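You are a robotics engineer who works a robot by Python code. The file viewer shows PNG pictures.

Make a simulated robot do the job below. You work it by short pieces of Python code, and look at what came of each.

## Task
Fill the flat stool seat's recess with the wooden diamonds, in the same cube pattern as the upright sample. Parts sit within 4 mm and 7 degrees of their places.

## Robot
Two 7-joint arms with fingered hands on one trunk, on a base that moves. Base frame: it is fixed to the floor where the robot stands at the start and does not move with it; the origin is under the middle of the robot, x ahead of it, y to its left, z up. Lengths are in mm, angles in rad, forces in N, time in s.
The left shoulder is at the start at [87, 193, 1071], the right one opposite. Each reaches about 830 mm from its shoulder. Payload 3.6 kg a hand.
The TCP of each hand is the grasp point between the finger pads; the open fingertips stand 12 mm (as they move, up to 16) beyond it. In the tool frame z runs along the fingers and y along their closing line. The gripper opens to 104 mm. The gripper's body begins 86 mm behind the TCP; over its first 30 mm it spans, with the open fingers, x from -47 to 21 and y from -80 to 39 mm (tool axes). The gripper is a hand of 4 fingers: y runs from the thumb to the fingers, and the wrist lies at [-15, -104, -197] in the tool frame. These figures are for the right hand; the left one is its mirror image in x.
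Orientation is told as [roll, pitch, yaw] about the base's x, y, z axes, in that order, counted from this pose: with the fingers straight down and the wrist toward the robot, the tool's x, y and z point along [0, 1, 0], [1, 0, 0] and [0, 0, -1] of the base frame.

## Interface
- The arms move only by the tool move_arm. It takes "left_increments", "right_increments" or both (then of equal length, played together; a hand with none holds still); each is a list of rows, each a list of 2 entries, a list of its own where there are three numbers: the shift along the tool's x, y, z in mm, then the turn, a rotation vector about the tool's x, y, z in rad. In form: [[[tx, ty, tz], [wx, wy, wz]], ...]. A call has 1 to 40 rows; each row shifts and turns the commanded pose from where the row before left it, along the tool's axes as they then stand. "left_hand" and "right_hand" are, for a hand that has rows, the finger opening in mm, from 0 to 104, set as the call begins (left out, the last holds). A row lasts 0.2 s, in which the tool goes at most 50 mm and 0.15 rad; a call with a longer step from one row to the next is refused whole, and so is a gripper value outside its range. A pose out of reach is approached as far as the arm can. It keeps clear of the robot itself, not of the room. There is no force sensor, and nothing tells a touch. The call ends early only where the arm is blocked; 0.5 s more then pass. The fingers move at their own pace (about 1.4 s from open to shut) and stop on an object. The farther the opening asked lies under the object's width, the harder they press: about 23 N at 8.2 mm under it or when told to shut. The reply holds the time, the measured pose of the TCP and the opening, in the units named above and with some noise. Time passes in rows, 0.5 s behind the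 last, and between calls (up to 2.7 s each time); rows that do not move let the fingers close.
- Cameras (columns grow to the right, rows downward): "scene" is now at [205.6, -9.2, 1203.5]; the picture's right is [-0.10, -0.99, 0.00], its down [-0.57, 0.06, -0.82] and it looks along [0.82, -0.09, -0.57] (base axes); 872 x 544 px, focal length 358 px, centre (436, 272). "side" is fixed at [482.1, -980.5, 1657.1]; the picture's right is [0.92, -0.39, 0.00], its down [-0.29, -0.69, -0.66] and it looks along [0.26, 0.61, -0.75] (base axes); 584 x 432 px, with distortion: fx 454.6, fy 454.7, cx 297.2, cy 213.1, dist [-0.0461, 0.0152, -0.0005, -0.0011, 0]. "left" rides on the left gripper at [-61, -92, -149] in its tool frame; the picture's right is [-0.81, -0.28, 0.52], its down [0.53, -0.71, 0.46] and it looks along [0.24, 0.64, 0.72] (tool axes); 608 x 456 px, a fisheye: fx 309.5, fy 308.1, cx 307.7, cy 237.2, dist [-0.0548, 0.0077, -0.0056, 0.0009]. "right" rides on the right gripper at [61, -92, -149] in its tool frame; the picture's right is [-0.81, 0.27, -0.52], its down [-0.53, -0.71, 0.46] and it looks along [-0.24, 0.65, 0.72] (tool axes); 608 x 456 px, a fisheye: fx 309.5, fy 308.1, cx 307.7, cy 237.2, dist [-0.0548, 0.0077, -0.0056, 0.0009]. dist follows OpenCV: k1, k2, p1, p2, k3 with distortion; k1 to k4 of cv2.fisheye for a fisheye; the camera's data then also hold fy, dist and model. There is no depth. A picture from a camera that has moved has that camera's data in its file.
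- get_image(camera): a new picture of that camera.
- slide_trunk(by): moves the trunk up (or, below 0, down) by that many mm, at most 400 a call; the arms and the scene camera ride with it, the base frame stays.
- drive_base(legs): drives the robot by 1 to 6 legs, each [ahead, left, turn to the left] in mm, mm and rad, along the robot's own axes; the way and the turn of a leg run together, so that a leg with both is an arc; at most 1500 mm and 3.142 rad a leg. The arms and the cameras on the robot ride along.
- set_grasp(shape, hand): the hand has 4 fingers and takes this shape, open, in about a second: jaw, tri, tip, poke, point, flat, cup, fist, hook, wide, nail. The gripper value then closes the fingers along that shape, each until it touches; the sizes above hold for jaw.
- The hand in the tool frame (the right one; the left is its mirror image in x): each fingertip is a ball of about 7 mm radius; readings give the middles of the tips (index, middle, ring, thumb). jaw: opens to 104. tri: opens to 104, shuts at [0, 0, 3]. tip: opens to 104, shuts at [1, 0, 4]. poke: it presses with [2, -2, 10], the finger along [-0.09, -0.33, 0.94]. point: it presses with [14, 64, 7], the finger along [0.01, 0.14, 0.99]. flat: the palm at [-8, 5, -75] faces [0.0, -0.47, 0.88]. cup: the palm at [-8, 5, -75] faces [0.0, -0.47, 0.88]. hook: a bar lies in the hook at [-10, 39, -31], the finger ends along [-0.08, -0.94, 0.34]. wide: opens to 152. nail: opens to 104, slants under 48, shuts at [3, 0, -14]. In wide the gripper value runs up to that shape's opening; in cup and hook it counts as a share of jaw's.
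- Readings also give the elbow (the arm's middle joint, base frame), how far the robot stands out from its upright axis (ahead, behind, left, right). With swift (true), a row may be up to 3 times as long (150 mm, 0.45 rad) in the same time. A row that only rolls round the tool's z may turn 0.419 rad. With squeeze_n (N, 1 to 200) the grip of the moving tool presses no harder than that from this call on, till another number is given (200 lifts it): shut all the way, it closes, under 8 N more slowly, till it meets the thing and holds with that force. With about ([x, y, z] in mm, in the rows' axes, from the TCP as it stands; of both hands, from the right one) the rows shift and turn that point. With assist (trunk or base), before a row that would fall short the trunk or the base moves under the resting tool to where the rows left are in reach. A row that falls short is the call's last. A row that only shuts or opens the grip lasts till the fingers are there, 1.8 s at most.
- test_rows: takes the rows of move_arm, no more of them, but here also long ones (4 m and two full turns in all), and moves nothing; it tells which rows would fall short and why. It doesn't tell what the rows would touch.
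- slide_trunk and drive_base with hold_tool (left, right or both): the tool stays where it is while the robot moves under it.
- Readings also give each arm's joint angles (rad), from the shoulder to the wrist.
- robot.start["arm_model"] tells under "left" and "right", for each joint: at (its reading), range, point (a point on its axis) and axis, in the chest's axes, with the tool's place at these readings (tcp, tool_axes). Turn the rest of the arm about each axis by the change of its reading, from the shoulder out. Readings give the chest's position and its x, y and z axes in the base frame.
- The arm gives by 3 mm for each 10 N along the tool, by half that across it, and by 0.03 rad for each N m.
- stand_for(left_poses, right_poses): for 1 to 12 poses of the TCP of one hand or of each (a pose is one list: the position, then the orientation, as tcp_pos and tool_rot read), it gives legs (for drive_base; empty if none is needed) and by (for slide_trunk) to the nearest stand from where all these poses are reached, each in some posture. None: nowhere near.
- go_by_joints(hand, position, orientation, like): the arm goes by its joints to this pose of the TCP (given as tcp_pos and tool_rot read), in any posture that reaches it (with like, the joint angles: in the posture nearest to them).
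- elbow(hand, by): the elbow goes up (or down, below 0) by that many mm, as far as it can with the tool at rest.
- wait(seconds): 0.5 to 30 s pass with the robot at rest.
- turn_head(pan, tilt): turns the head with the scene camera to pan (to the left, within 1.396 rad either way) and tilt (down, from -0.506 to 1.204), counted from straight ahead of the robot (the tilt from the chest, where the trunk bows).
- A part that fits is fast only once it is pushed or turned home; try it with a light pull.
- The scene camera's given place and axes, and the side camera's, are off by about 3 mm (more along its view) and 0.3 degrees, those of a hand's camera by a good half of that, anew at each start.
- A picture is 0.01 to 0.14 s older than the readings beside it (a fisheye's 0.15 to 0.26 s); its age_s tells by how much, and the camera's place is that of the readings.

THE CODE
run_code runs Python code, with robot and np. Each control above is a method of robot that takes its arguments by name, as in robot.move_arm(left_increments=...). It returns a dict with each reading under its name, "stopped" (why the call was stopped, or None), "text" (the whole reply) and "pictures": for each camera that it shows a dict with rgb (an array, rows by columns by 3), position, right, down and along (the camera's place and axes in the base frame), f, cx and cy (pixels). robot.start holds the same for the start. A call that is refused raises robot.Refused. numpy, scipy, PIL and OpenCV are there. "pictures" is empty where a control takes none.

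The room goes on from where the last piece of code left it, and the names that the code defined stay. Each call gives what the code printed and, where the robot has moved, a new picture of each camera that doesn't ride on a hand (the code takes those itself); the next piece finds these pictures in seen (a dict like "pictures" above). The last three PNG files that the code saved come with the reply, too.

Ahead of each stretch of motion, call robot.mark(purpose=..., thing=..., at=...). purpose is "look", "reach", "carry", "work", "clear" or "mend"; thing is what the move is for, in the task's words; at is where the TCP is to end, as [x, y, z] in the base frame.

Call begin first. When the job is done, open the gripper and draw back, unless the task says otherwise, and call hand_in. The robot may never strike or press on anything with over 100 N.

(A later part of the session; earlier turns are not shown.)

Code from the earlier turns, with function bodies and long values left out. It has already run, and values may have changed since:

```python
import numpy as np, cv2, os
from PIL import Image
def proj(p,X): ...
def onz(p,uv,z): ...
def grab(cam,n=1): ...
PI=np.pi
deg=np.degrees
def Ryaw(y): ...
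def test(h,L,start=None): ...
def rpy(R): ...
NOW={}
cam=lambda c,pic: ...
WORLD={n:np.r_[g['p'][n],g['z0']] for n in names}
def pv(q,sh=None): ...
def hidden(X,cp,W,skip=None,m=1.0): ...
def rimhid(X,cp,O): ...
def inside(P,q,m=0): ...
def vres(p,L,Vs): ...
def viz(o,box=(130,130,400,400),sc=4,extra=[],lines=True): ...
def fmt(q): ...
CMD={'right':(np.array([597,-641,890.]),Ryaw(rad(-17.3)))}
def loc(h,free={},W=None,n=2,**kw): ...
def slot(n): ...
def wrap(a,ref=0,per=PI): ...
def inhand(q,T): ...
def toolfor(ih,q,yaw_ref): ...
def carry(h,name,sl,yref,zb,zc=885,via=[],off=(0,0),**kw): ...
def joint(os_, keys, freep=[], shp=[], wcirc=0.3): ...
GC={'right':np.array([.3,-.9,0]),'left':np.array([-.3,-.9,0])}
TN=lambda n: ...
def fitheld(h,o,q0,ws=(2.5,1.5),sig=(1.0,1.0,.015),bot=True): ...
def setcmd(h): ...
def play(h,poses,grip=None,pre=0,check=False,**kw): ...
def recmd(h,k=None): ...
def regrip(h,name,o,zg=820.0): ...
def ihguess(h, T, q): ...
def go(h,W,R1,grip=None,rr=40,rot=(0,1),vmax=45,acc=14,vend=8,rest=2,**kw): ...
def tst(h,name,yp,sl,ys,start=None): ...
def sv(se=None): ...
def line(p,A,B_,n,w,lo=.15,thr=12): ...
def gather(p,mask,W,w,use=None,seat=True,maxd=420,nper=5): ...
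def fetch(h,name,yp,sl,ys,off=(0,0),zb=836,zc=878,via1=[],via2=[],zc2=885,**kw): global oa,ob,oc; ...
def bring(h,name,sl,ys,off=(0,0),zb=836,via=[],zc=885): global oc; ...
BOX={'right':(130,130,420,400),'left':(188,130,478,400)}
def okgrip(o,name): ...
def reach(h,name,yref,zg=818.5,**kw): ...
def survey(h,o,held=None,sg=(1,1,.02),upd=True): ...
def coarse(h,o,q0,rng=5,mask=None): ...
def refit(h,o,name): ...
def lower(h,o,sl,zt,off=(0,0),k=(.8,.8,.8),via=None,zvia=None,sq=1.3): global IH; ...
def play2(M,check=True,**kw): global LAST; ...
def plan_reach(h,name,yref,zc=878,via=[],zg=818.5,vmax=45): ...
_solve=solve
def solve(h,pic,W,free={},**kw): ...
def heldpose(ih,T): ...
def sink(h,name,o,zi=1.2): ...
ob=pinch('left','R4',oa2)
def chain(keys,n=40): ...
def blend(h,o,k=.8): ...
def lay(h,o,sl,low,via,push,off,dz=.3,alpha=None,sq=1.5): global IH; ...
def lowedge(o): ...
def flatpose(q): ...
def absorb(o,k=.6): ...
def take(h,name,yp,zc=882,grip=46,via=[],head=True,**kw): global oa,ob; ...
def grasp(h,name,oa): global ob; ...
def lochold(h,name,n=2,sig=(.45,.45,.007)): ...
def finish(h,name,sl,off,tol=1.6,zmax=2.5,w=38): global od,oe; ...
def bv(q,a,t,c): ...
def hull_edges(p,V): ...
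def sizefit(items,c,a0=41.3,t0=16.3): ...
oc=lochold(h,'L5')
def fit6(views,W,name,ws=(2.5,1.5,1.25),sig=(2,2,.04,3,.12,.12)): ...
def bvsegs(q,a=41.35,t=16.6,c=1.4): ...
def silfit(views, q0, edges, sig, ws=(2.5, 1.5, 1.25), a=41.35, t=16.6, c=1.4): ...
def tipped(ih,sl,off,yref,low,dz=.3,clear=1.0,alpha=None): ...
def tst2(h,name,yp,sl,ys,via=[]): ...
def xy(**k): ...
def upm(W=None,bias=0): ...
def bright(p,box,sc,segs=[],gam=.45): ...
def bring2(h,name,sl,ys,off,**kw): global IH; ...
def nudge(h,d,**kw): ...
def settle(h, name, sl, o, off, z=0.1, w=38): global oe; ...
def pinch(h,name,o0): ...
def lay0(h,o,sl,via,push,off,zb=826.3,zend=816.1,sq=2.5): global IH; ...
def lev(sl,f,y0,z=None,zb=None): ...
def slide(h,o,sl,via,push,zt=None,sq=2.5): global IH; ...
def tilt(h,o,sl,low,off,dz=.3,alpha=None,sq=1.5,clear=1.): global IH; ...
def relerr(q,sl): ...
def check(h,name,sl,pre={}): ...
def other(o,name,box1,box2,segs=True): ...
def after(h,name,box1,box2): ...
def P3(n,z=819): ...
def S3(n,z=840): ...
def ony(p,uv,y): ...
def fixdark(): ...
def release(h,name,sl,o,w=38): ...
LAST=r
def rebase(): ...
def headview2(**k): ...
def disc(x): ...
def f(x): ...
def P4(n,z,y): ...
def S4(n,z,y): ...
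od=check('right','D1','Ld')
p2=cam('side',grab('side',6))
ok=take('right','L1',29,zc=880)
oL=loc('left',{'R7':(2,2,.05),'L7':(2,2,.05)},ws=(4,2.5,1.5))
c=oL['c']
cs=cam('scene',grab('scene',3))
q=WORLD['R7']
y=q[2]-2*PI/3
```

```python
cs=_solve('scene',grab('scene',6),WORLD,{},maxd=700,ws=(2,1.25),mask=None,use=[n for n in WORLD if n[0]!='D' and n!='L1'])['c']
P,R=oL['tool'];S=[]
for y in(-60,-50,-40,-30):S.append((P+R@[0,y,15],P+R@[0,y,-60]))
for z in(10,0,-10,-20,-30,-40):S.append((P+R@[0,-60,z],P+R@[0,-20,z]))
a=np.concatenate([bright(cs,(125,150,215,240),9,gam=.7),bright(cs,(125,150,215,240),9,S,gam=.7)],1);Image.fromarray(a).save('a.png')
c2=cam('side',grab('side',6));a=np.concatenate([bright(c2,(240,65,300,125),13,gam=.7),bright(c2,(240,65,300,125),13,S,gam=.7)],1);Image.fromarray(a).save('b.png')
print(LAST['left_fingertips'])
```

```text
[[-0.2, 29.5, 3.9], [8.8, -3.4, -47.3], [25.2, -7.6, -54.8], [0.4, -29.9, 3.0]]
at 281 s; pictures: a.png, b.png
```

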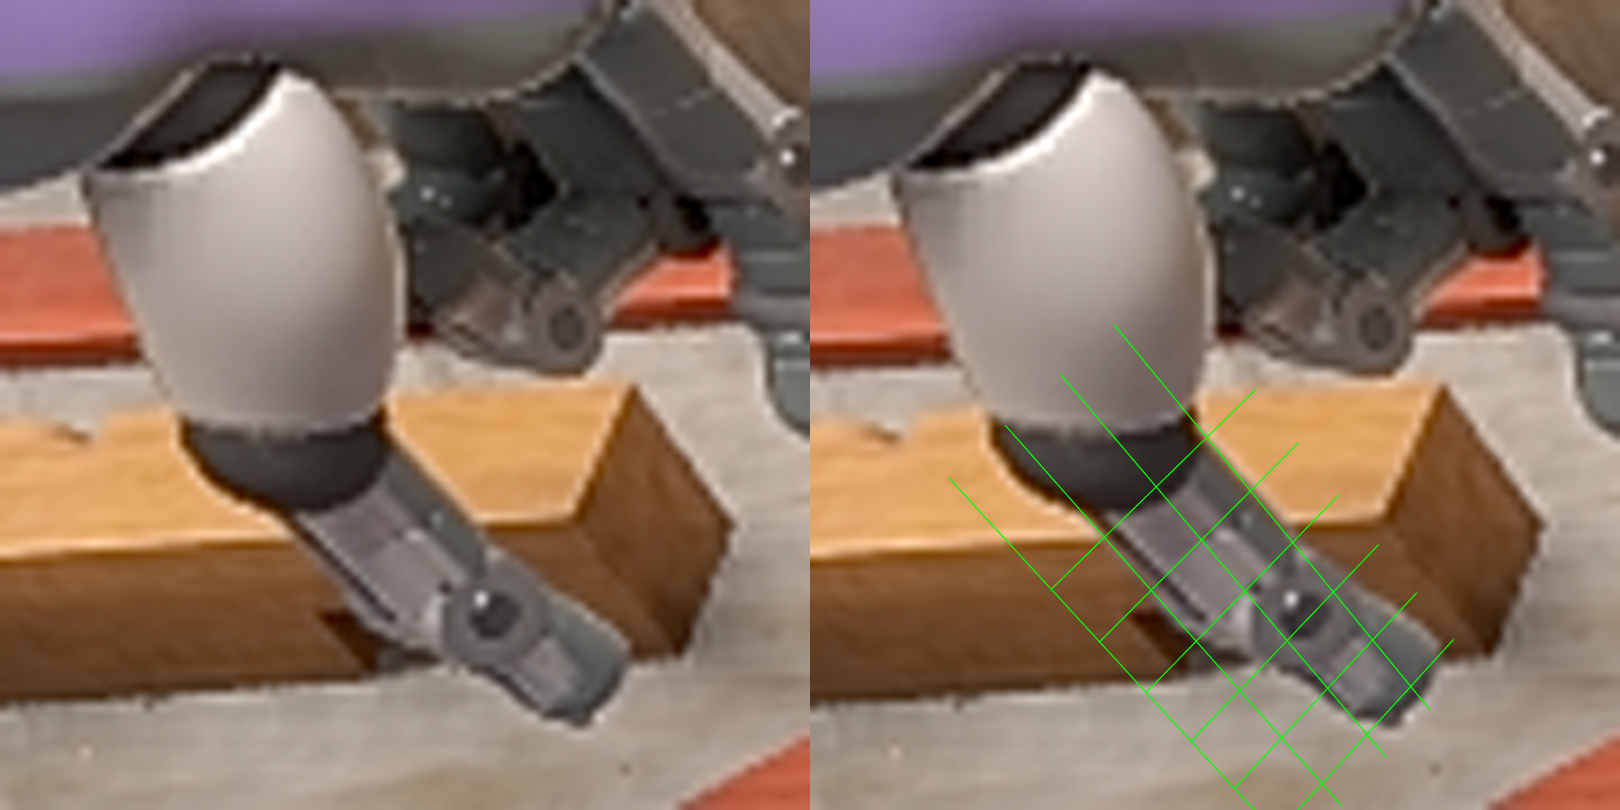

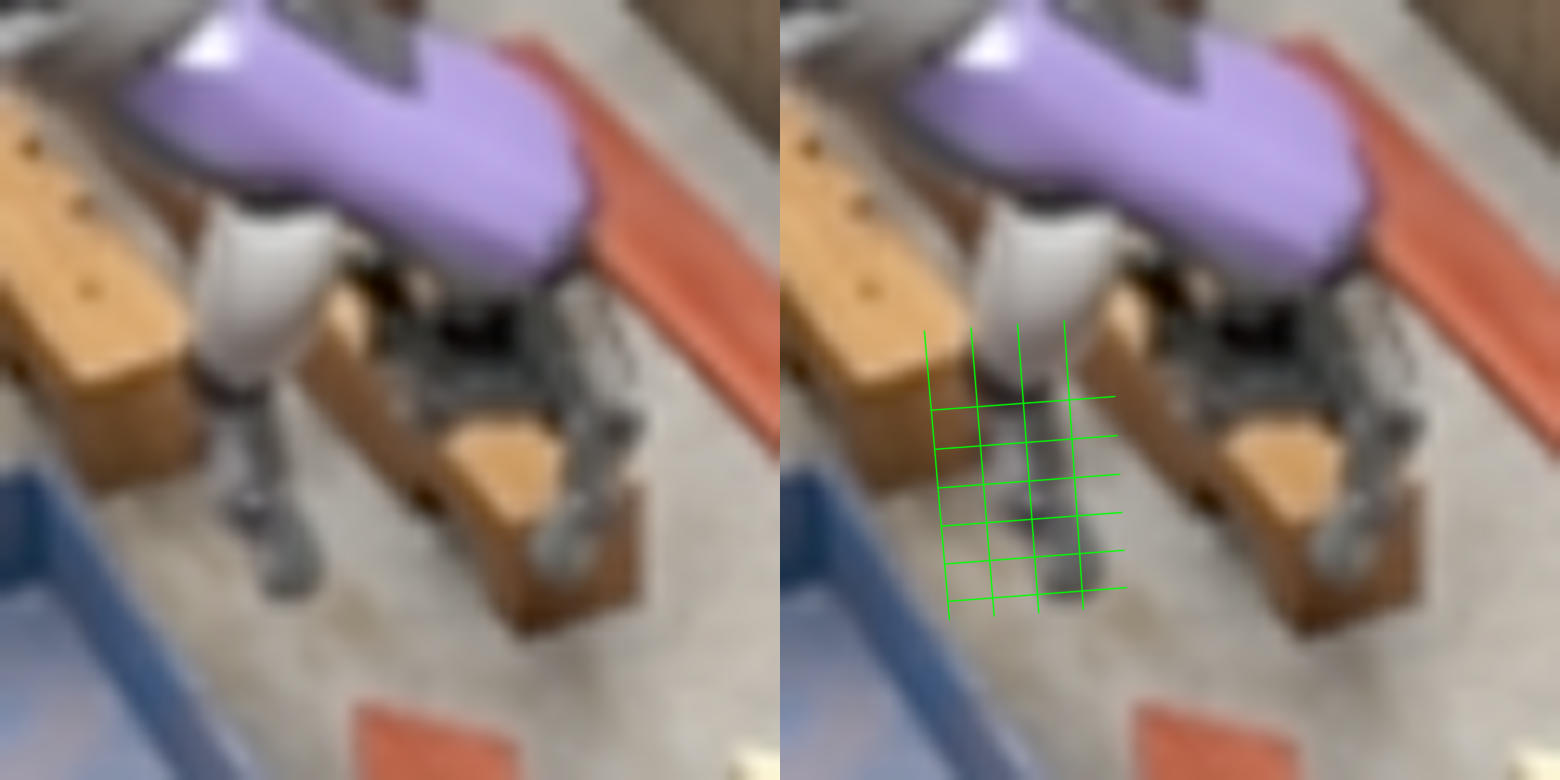

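```python
h='left';name='R7';WORLD[name][:3]=oL['W'][name][:3];recmd(h);NOW[h]=CMD[h]
q=WORLD[name];y=q[2]-PI/3;P=np.r_[q[:2],818.2]-Ryaw(y)@GC[h]
print(test(h,[(P[0],P[1],856,deg(y)),(*P,deg(y)),(P[0],P[1],882,deg(y)),(800,-140,882,-21),S4('FRr',882,-86),S4('FRr',840,-86)],NOW[h]))
robot.mark(purpose='reach',thing=TN(name),at=[round(float(v),1) for v in P])
r=go(h,[(P[0],P[1],855),P],y,None,rr=10,rot=(0,.42),check=True,vend=5)
oa=loc(h,{name:(3,3,.08)},ws=(5,2.5,1.5));print(np.round(inhand(oa['W'][name],oa['tool'])[0],1),r['left_elbow'],r['left_joint angles'])
ok=grasp(h,name,oa);print(ok)
Image.fromarray(viz(ob,BOX[h],3)).save('b.png')
```

```text
every row is in reach
left tcp [852.1  61.8 818.2] rpy [-0.15  0.01 43.73] vs aim [ 0.2 -0.5  0. ] [-0.15  0.01 -0.23] vs cmd [ 0.2 -0.5  0. ] d [ 0.4  1.1 -0.8] rms 0.3 43 {'R7': 13, 'seat': 0} {'R7': 0.24}
[-0.2 -0.8  1.2] [538.9, 173.0, 988.2] [1.3, 0.944, -0.853, 1.888, 0.503, -1.642, 1.442]
left tcp [852.1  61.8 818.2] rpy [-0.15  0.01 43.72] vs aim [-0.  -0.1  0. ] [-0.   -0.   -0.01] vs cmd [ 0.1 -0.5  0. ] d [ 0.4  1.1 -0.8] rms 0.32 30 {'seat': 0} {}
   pinched 29.7 [851.6  61.  103.7 800.6] [851.7  61.7 103.9 800.6] 36 0.3 in tool [ 0.2 -0.3  1.2] [-0.2, 25.0, 4.5] [0.8, -22.8, 3.5]
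True
at 286 s; pictures: scene, side, b.png
```

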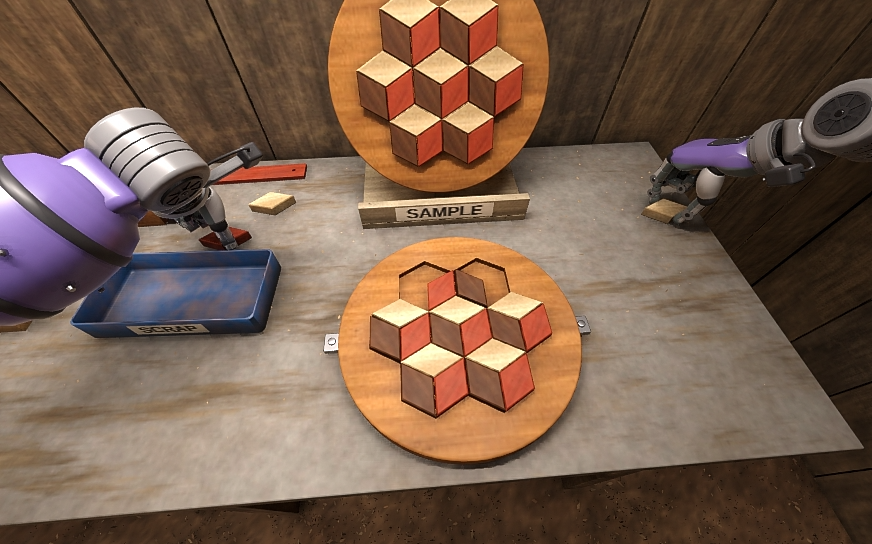

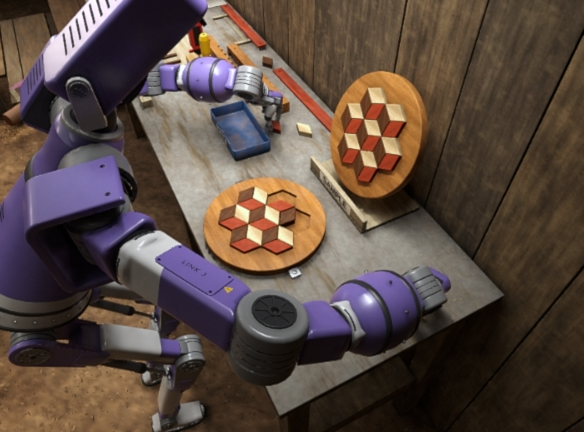

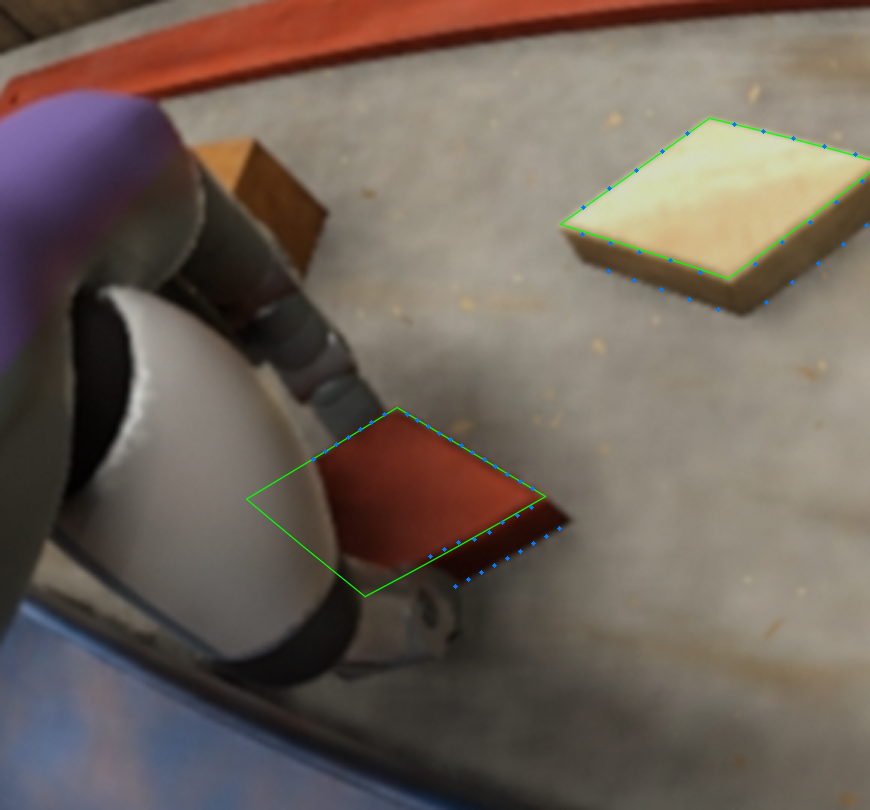

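```python
bring2('left','R7','FRr',-86,xy(u=-6.5,p=3),zc=884)
```

```text
elbow [652.2, 15.5, 977.4] [1.58, 0.349, -1.134, 1.785, 1.26, -1.251, -0.246]
left tcp [ 756.1 -345.3  853. ] rpy [ -0.14  -0.03 -85.63] vs aim [-0.2 -1.3 -1.2] [-0.14 -0.03  0.25] d [ 0.6 -1.2 -0. ] rms 0.34 322
   held [ 756.2 -344.8  -25.7  835.3   -0.    -0. ] slip [-0.   0.1 -0.3] 27 0.21 w 29.7 [-0.2, 25.0, 4.5] [0.8, -22.8, 3.5]
   hover err [ 7.5 -7.1] -0.0
    NRr u-1.7 p-1.5 m0.3 r-0.6; NRd u-1.4 p-1.8 m-0.4 r-0.0; NLr u-0.6 p-1.3 m-0.7 r-0.5; NRl u-1.5 p-1.2 m0.3 r1.3; Rd u-1.2 p-2.1 m-0.9 r-0.3; Rr u-1.9 p-1.1 m0.8 r0.0; H0r u-1.2 p-0.3 m0.9 r1.5; NLd u0.7 p-0.9 m-1.6 r-0.1; NLl u-0.1 p-0.8 m-0.6 r0.1; H0d u-1.1 p-0.7 m0.5 r-1.3; Lr u-0.4 p-0.3 m0.1 r0.4; Ll u-0.7 p-0.0 m0.6 r-2.1; Rl u-1.3 p-0.8 m0.5 r1.8; H0l u-0.2 p-1.1 m-0.9 r-0.3; FLr u-0.4 p-0.5 m-0.1 r-1.7; FRd u-2.3 p-1.1 m1.2 r-0.1; Ld u0.3 p0.4 m0.0 r0.8
at 291 s; pictures: scene, side, b.png
```

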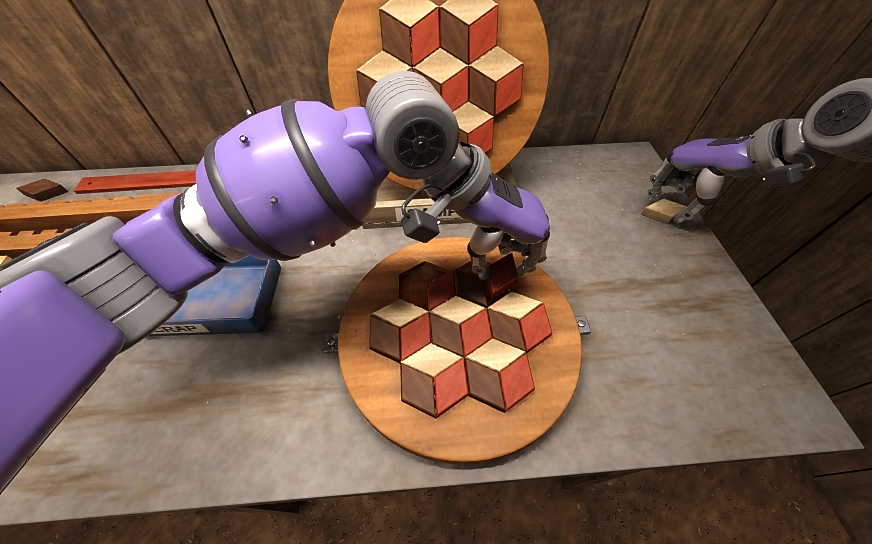

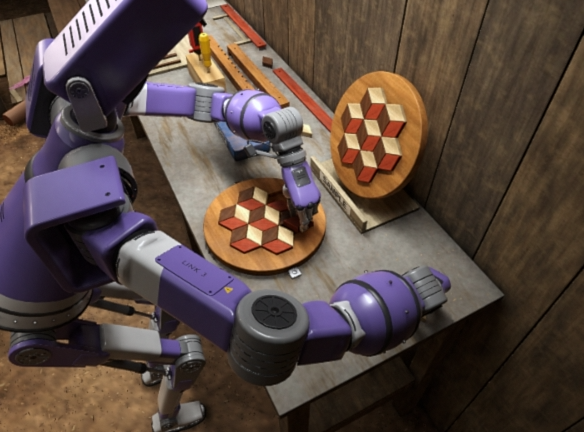

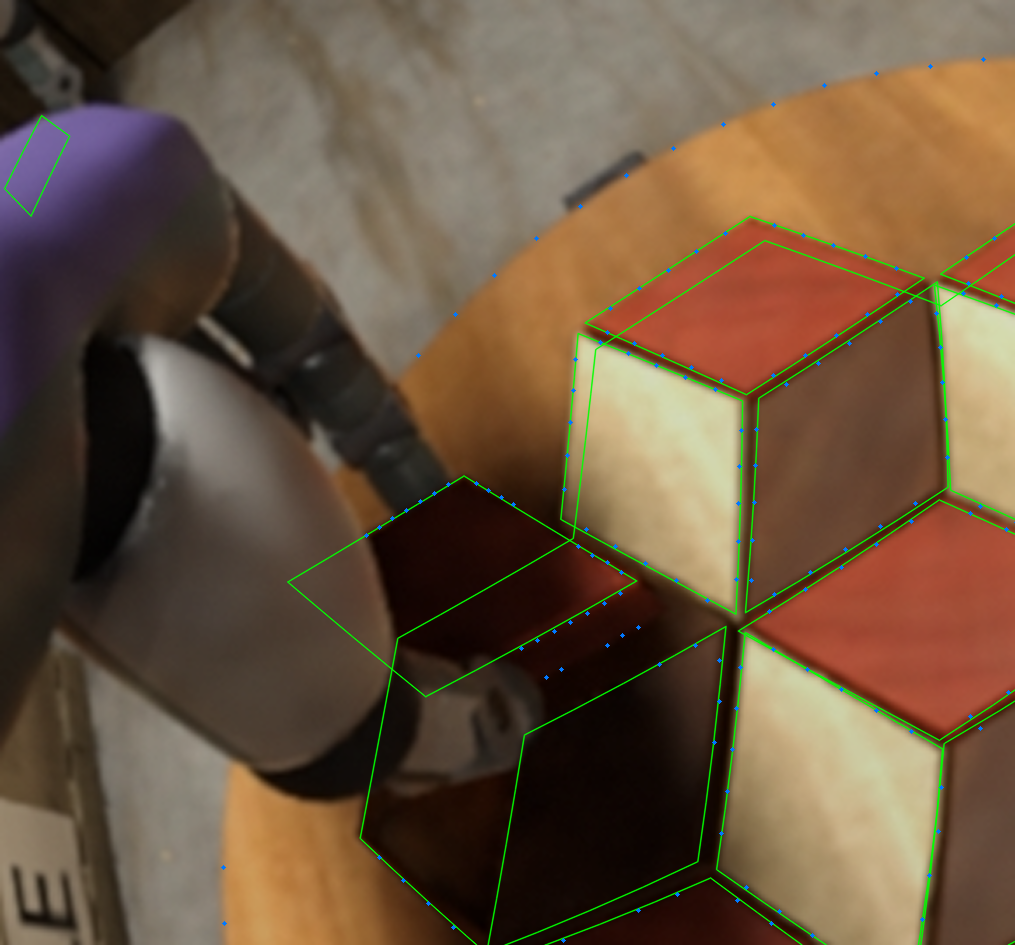

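```python
IH0=oc['ih']
slide('left',oc,'FRr',xy(u=-6.3,p=2.5),xy(u=1.3,p=-.6),sq=4)
od=check('left','R7','FRr',pre={'FRd':xy(u=.3,m=-.3),'FLr':xy(u=-.2,p=-.5)})
ps=grab('scene',5);Image.fromarray(bright(ps,(420,225,550,325),8,gam=.55)).save('a.png')
```

```text
left tcp [ 747.1 -336.6  846.4] rpy [ -0.2  -0.  -85.6] vs aim [-0.   0.4  1. ] [-0.2  -0.    0.01] d [-0.7 -0.7 -0. ] rms 0.34 335
   held [ 747.2 -336.2  -25.8  828.7   -0.     0. ] slip [-0.  -0.  -0.1] 20 0.22 w 29.6 [-0.2, 25.0, 4.5] [0.8, -22.8, 3.5]
   held u1.7 p-0.4 m-2.1 r-0.1 | lands u1.7 p-0.4 m-2.1 r-0.1 corners [12.8 12.8 12.8 12.8]
    NRr u-1.8 p-1.6 m0.2 r-0.5; NRd u-1.4 p-1.9 m-0.5 r-0.0; NLr u-0.6 p-1.4 m-0.8 r-0.3; NRl u-1.5 p-1.4 m0.2 r1.3; Rd u-1.4 p-0.3 m1.1 r-0.1; Rr u-1.9 p-1.2 m0.7 r0.1; H0r u-1.1 p-0.3 m0.8 r1.5; NLd u0.4 p-1.4 m-1.8 r-0.0; NLl u0.3 p-0.8 m-1.1 r-0.2; H0d u-1.3 p-0.9 m0.4 r-1.4; Lr u-0.4 p-0.5 m-0.0 r0.1; Ll u-1.3 p-0.5 m0.8 r-2.0; Rl u-1.0 p-0.9 m0.2 r2.3; H0l u-0.3 p-1.1 m-0.8 r-0.5; FLr u1.4 p0.2 m-1.2 r-0.1; FRd u0.3 p-0.0 m-0.3 r0.0; Ld u0.5 p0.3 m-0.2 r0.7
at 293 s; pictures: scene, side, b.png, c.png, a.png
```

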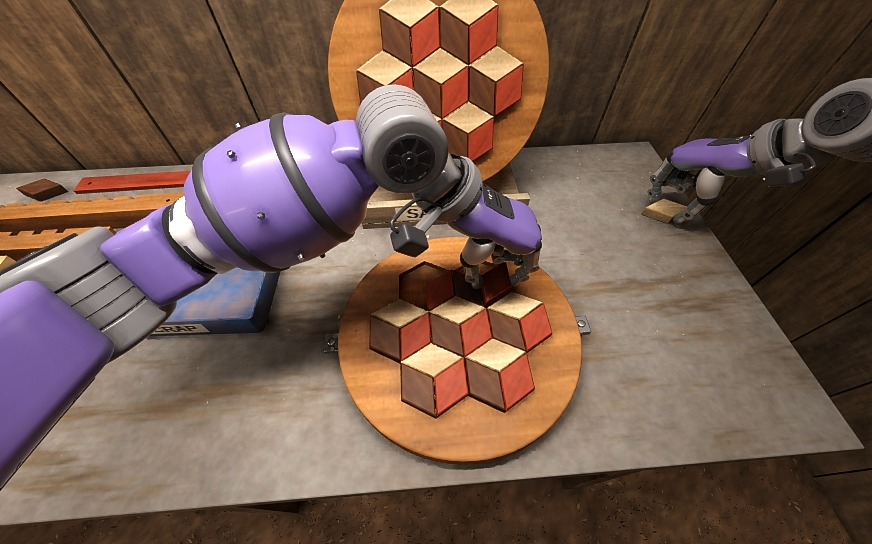

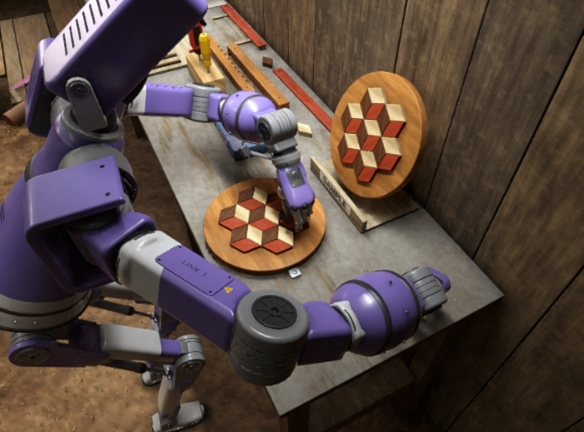

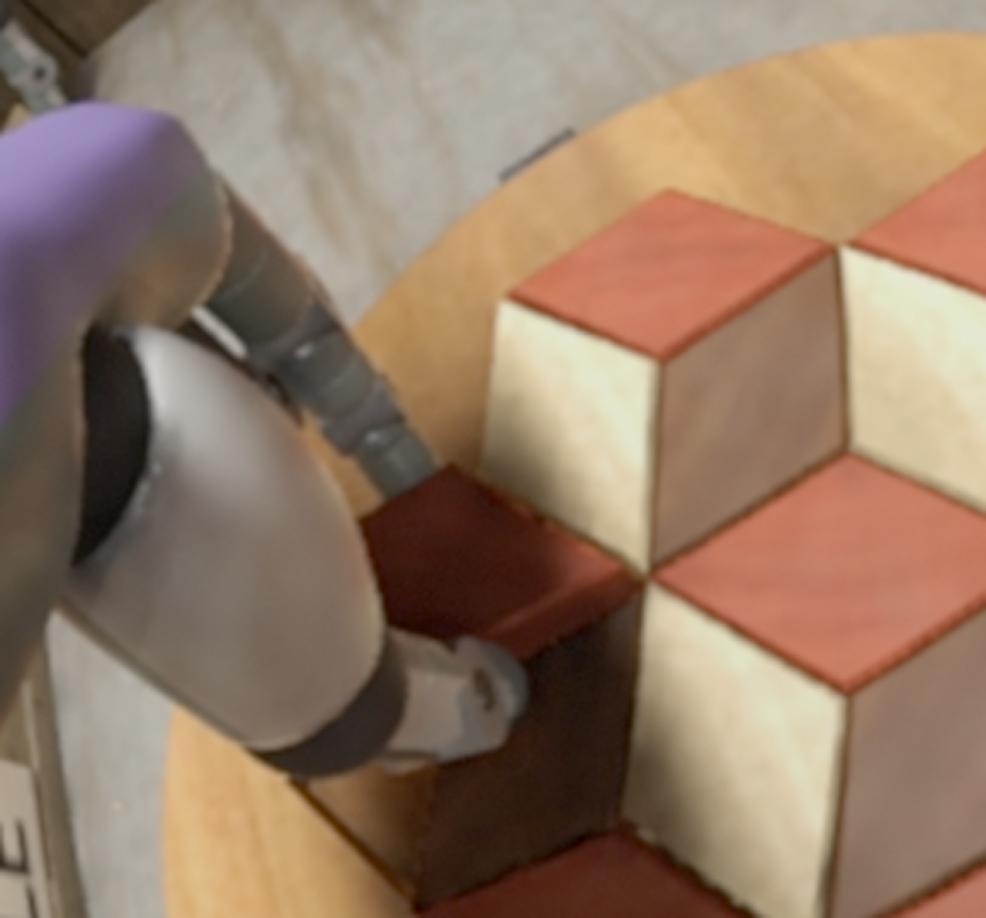

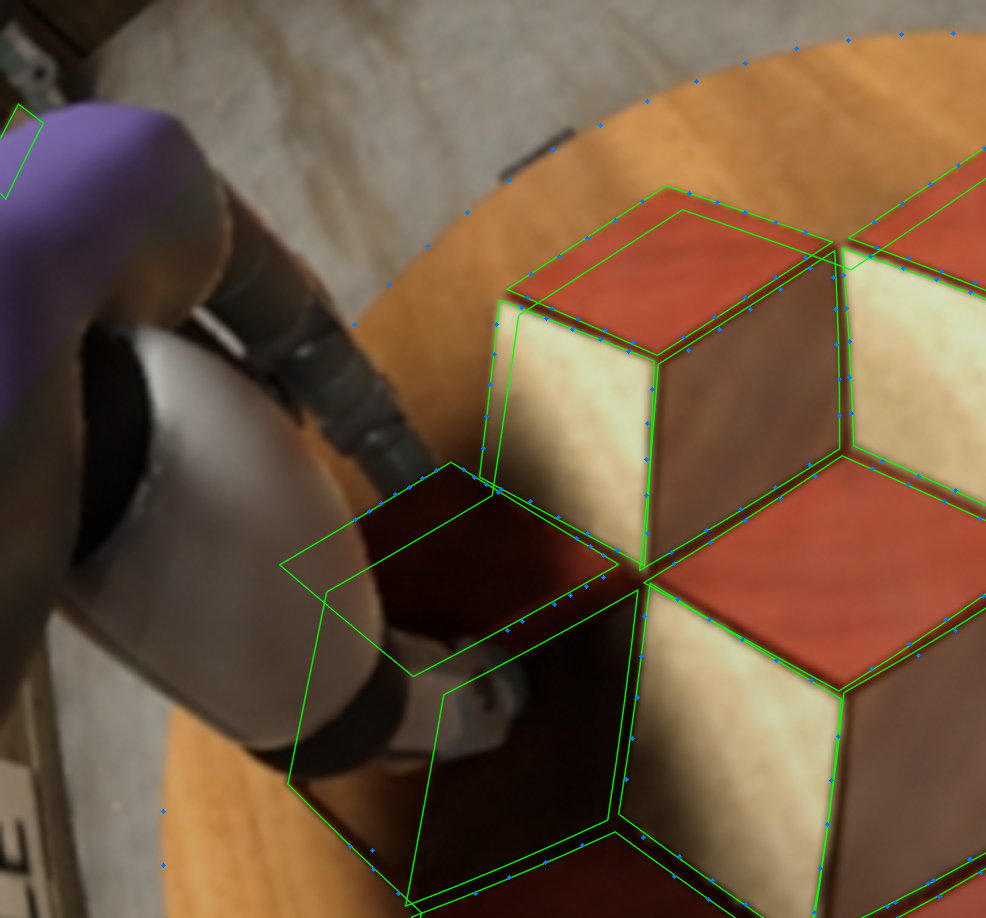

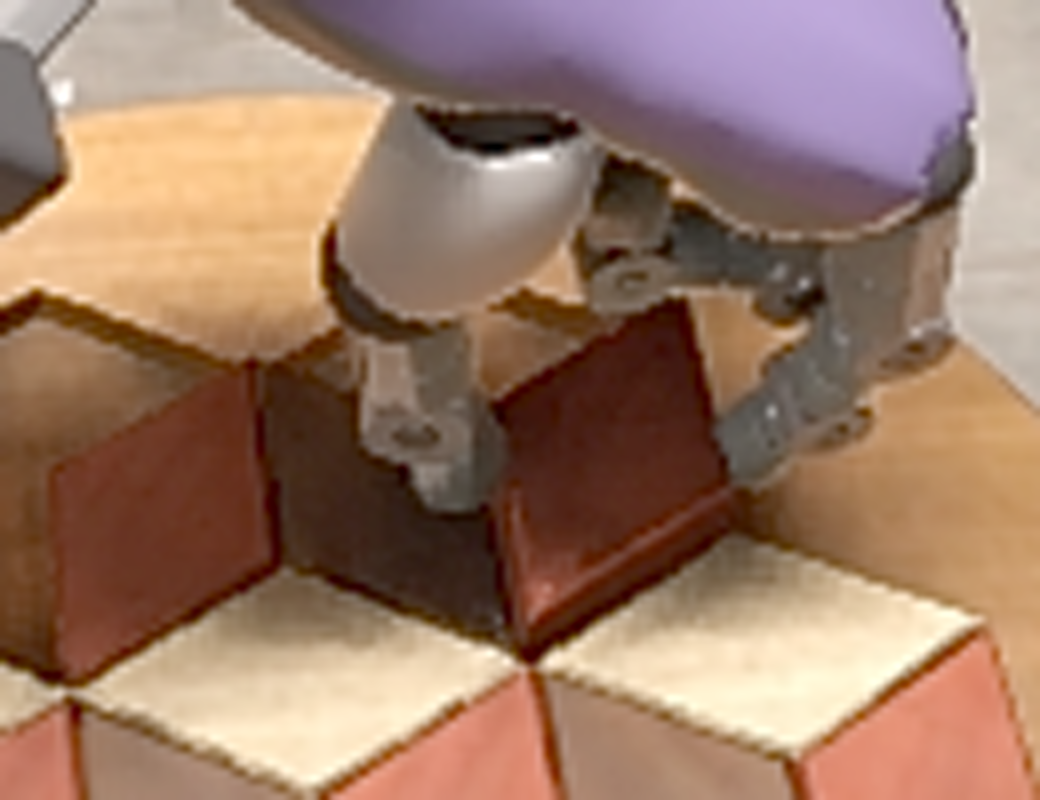

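```python
def tilt2(h,o,sl,low,off,zl0=825.,clear=.8,sq=1.5,ih=None):
    o=dict(o)
    if ih is not None:o['ih']=ih
    y0=rpy(o['tool'][1])[2]
    for dz in np.arange(1,9,.25):
        if tipped(o['ih'],sl,off,y0,low,dz,clear)[3]>=zl0:break
    print('   dz',dz);return tilt(h,o,sl,low,off,dz=dz,clear=clear,sq=sq)
WORLD['R5'][:3]=od['W']['R5'][:3];WORLD['D2'][:2]=slot('FRd')[:2]+xy(u=1.1,m=-.6)
tilt2('left',od,'FRr','index',xy(u=.7,p=.2))
od=check('left','R7','FRr')
ps=grab('scene',5);Image.fromarray(bright(ps,(420,225,550,325),8,gam=.55)).save('a.png')
```

```text
dz 4.0
   tilt 11.0 low finger at 825.0
left tcp [ 748.6 -342.3  840.9] rpy [  0.05  10.85 -85.65] vs aim [-0.1 -1.2  0.3] [ 0.01 -0.15 -0.15] d [ 0.2 -1.4 -0.9] rms 0.28 314
   held [ 748.6 -341.4  -26.   823.3   10.8    0.6] slip [-0.1  0.2 -0.1] 13 0.44 w 32.9 [-0.2, 25.0, 4.5] [-0.2, -24.1, 3.2]
   held u-3.7 p-2.2 m1.4 r-0.3 | lands u-0.3 p-0.5 m-0.2 r-0.3 corners [ 4.4  4.5 10.9 11. ]
    NRr u-1.7 p-1.5 m0.2 r-0.5; NRd u-2.1 p-2.4 m-0.3 r0.4; NLr u-0.5 p-1.3 m-0.8 r-0.2; NRl u-1.4 p-1.1 m0.3 r1.2; Rd u-1.1 p-1.8 m-0.8 r-0.4; Rr u-1.9 p-1.2 m0.6 r-0.1; H0r u-1.0 p-0.2 m0.8 r1.4; NLd u0.4 p-1.4 m-1.7 r-0.3; NLl u-0.1 p-0.8 m-0.7 r0.3; H0d u-0.9 p-0.4 m0.5 r-1.2; Lr u-0.5 p-1.5 m-1.0 r0.0; Ll u-1.0 p0.0 m1.0 r-2.3; Rl u-1.4 p-1.1 m0.3 r1.1; H0l u0.4 p-0.8 m-1.2 r-0.0; FLr u1.8 p0.3 m-1.4 r-0.0; FRd u1.7 p0.8 m-0.9 r-0.3; Ld u0.5 p0.4 m-0.1 r0.6
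at 294 s; pictures: scene, side, b.png, c.png, a.png
```

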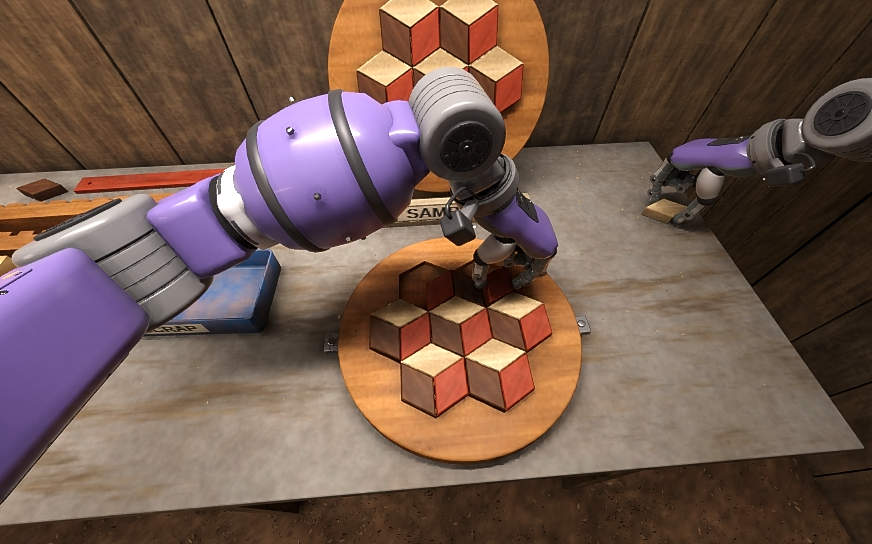

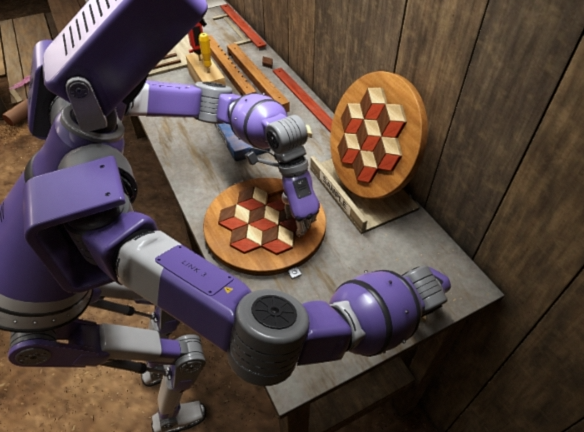

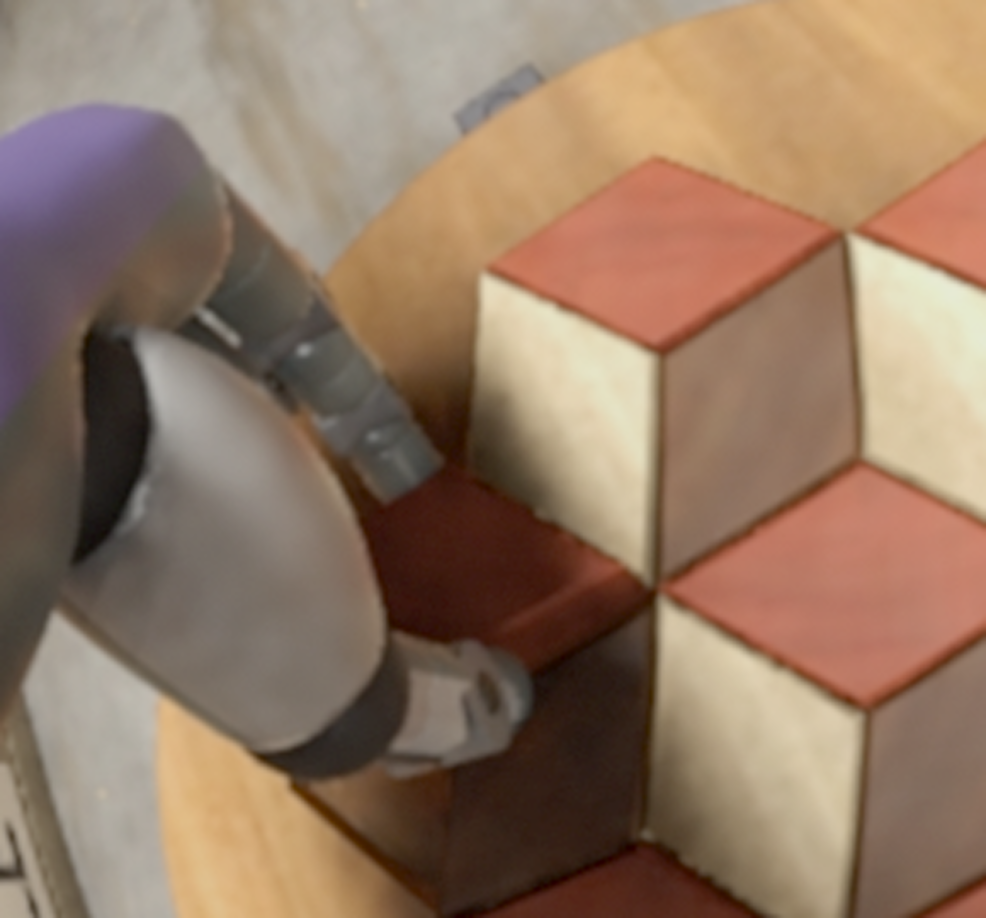

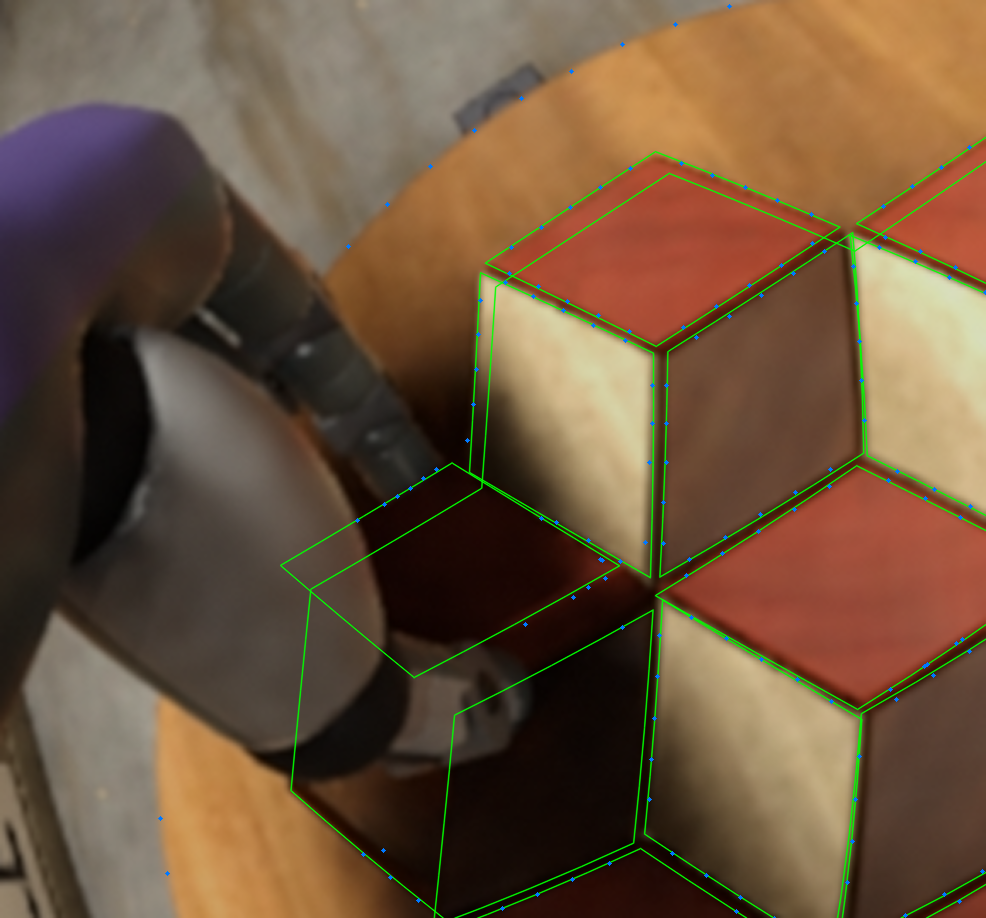

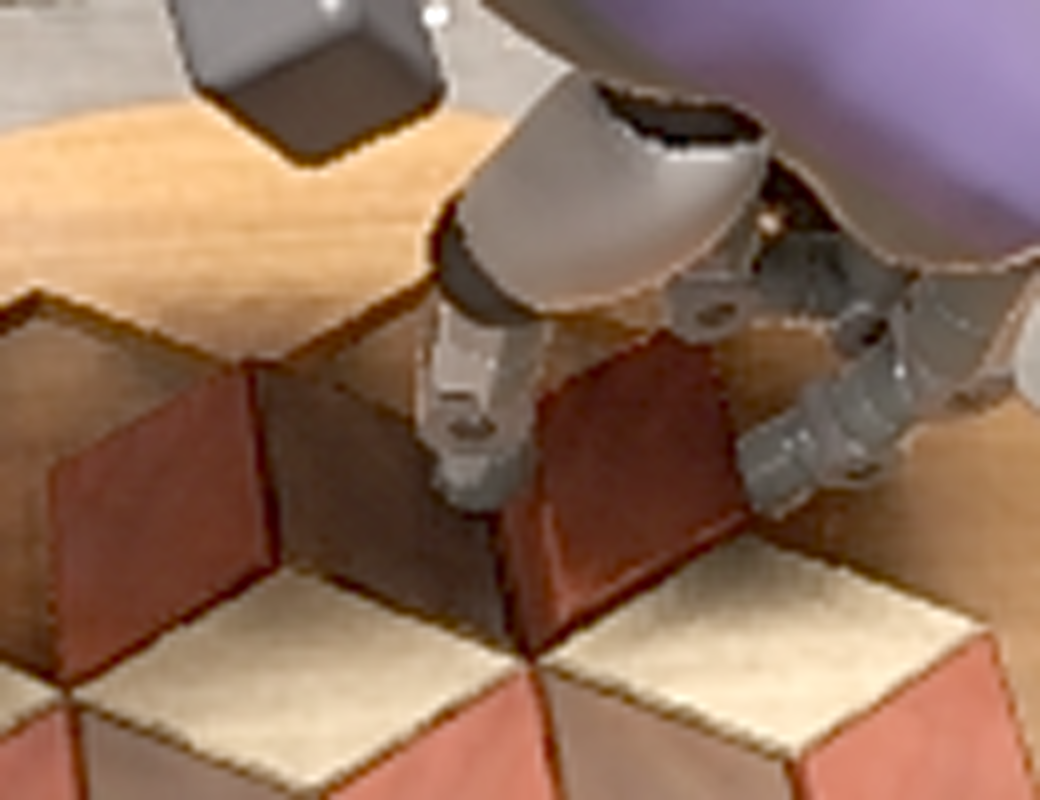

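```python
oe=release('left','R7','FRr',od,37)
ps=grab('scene',5);Image.fromarray(bright(ps,(420,225,550,325),8,gam=.55)).save('a.png')
```

```text
left tcp [ 748.3 -341.8  840.6] rpy [  0.1   10.86 -85.64] vs aim [-0.2  0.5 -0.3] [0.05 0.01 0.02] vs cmd [-0.6 -0.9  0.4] d [-0.1 -1.3 -1.1] rms 0.28 304 {'seat': 39} {}
   released R7 FRr u1.9 p-0.0 m-1.9 r-0.1 12 0.07 35.2 [-0.1, 24.7, 3.0] [-0.2, -25.2, 3.5]
at 295 s; pictures: scene, side, b.png, c.png, a.png
```

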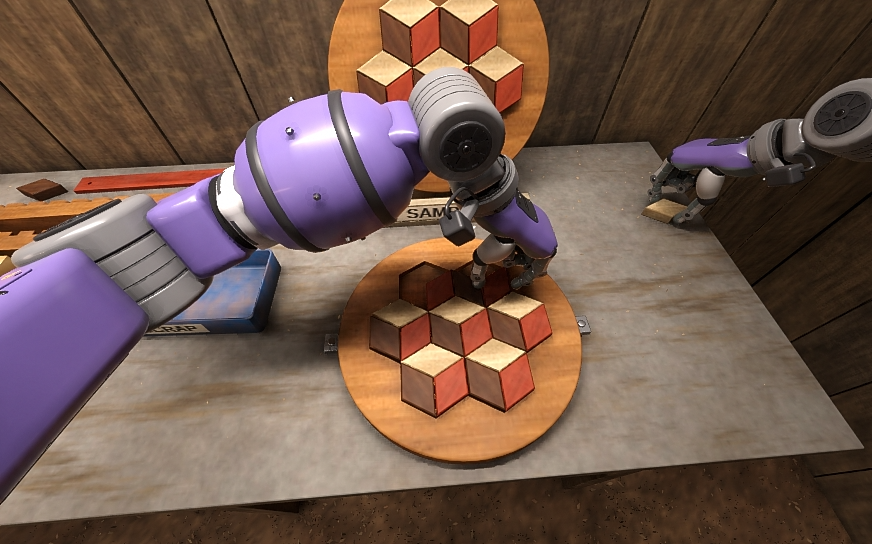

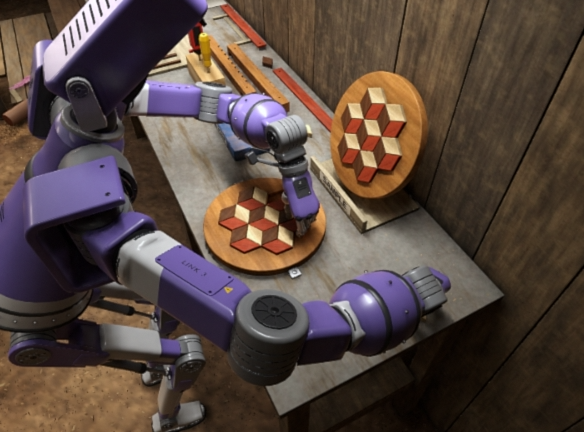

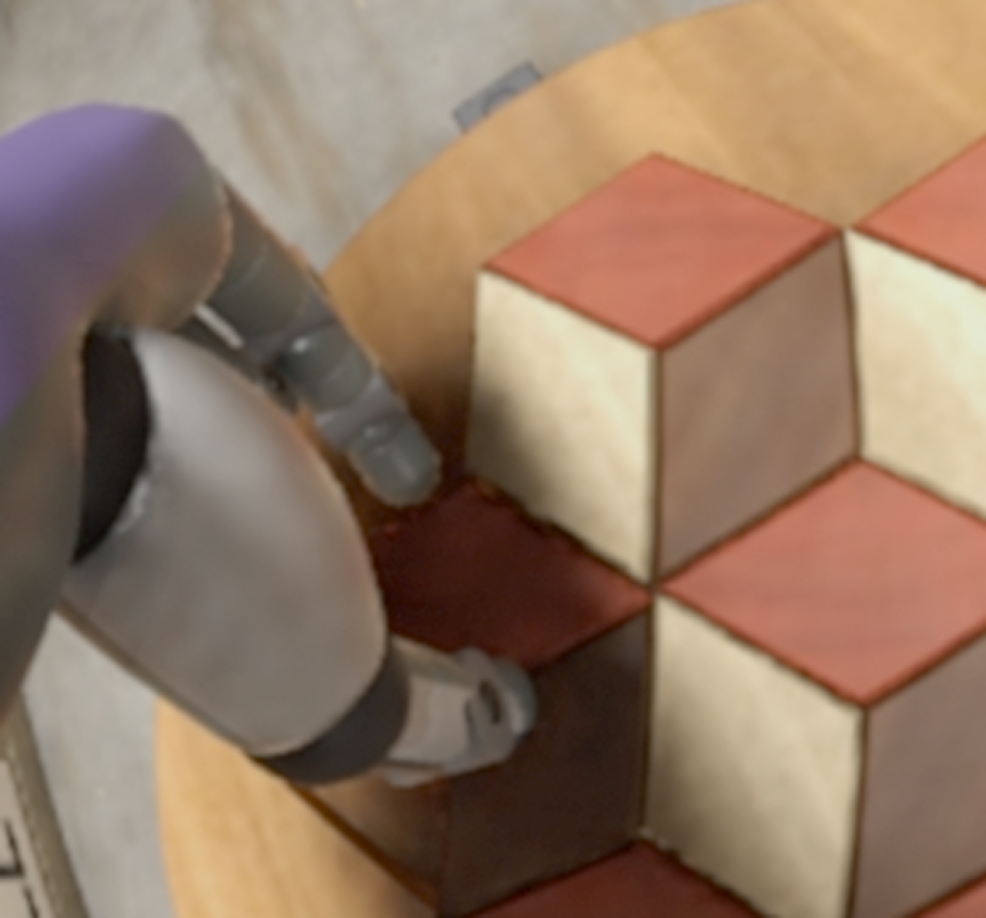

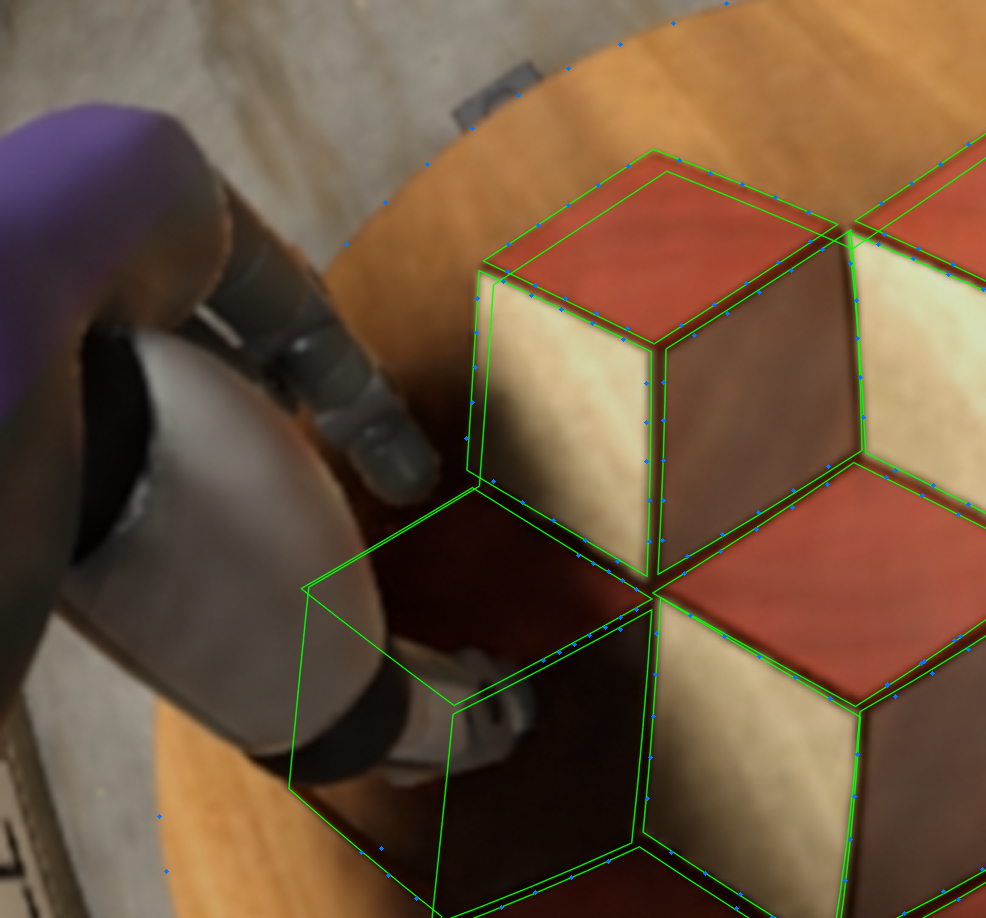

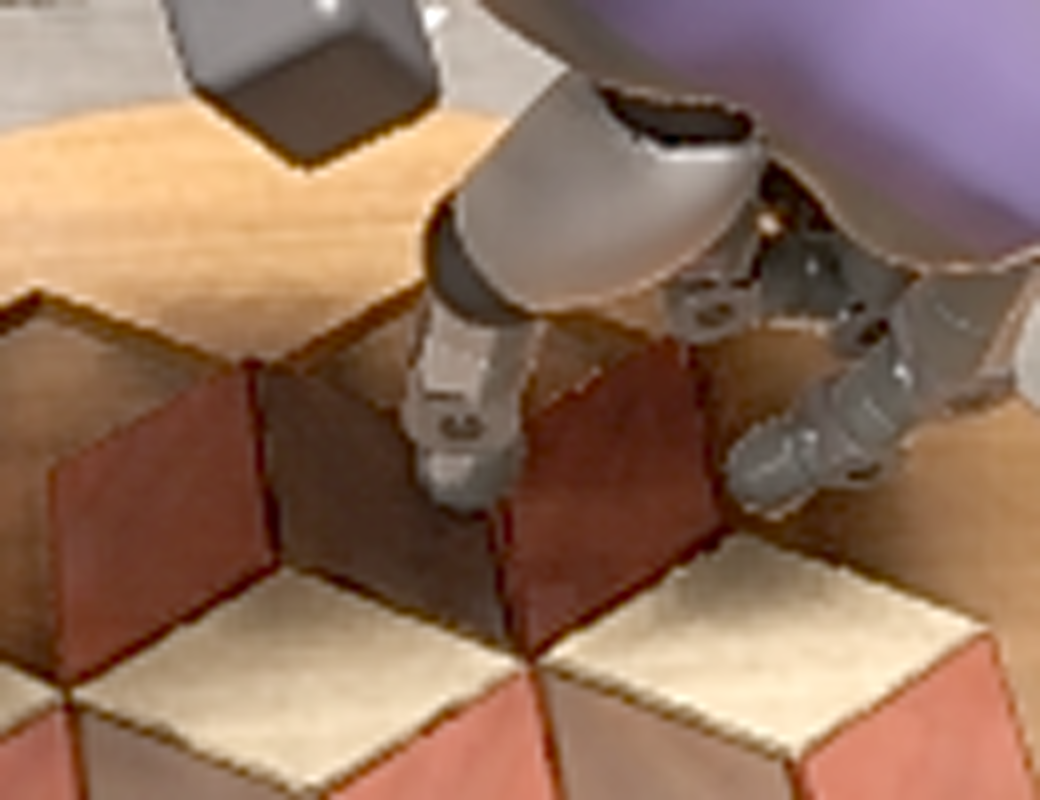

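```python
WORLD['R7'][:3]=slot('FRr')[:3]+[*xy(u=1.0,p=0),0]
cs=cam('scene',grab('scene',5));c2=cam('side',grab('side',6))
Image.fromarray(bright(cs,(0,130,220,270),5,gam=.6)).save('a.png');Image.fromarray(bright(c2,(160,0,320,130),7,gam=.6)).save('b.png')
print(fmt(WORLD['D7']),proj(cs,pv(WORLD['D7'])[:4]).round(),proj(c2,pv(WORLD['D7'])[:4]).round())
```

```text
[962.6 413.5  96.6 800.6] [[ 17. 188.]
 [ 32. 194.]
 [ 61. 184.]
 [ 45. 178.]] [[263.  56.]
 [262.  61.]
 [272.  64.]
 [272.  58.]]
at 295 s; pictures: a.png, b.png
```

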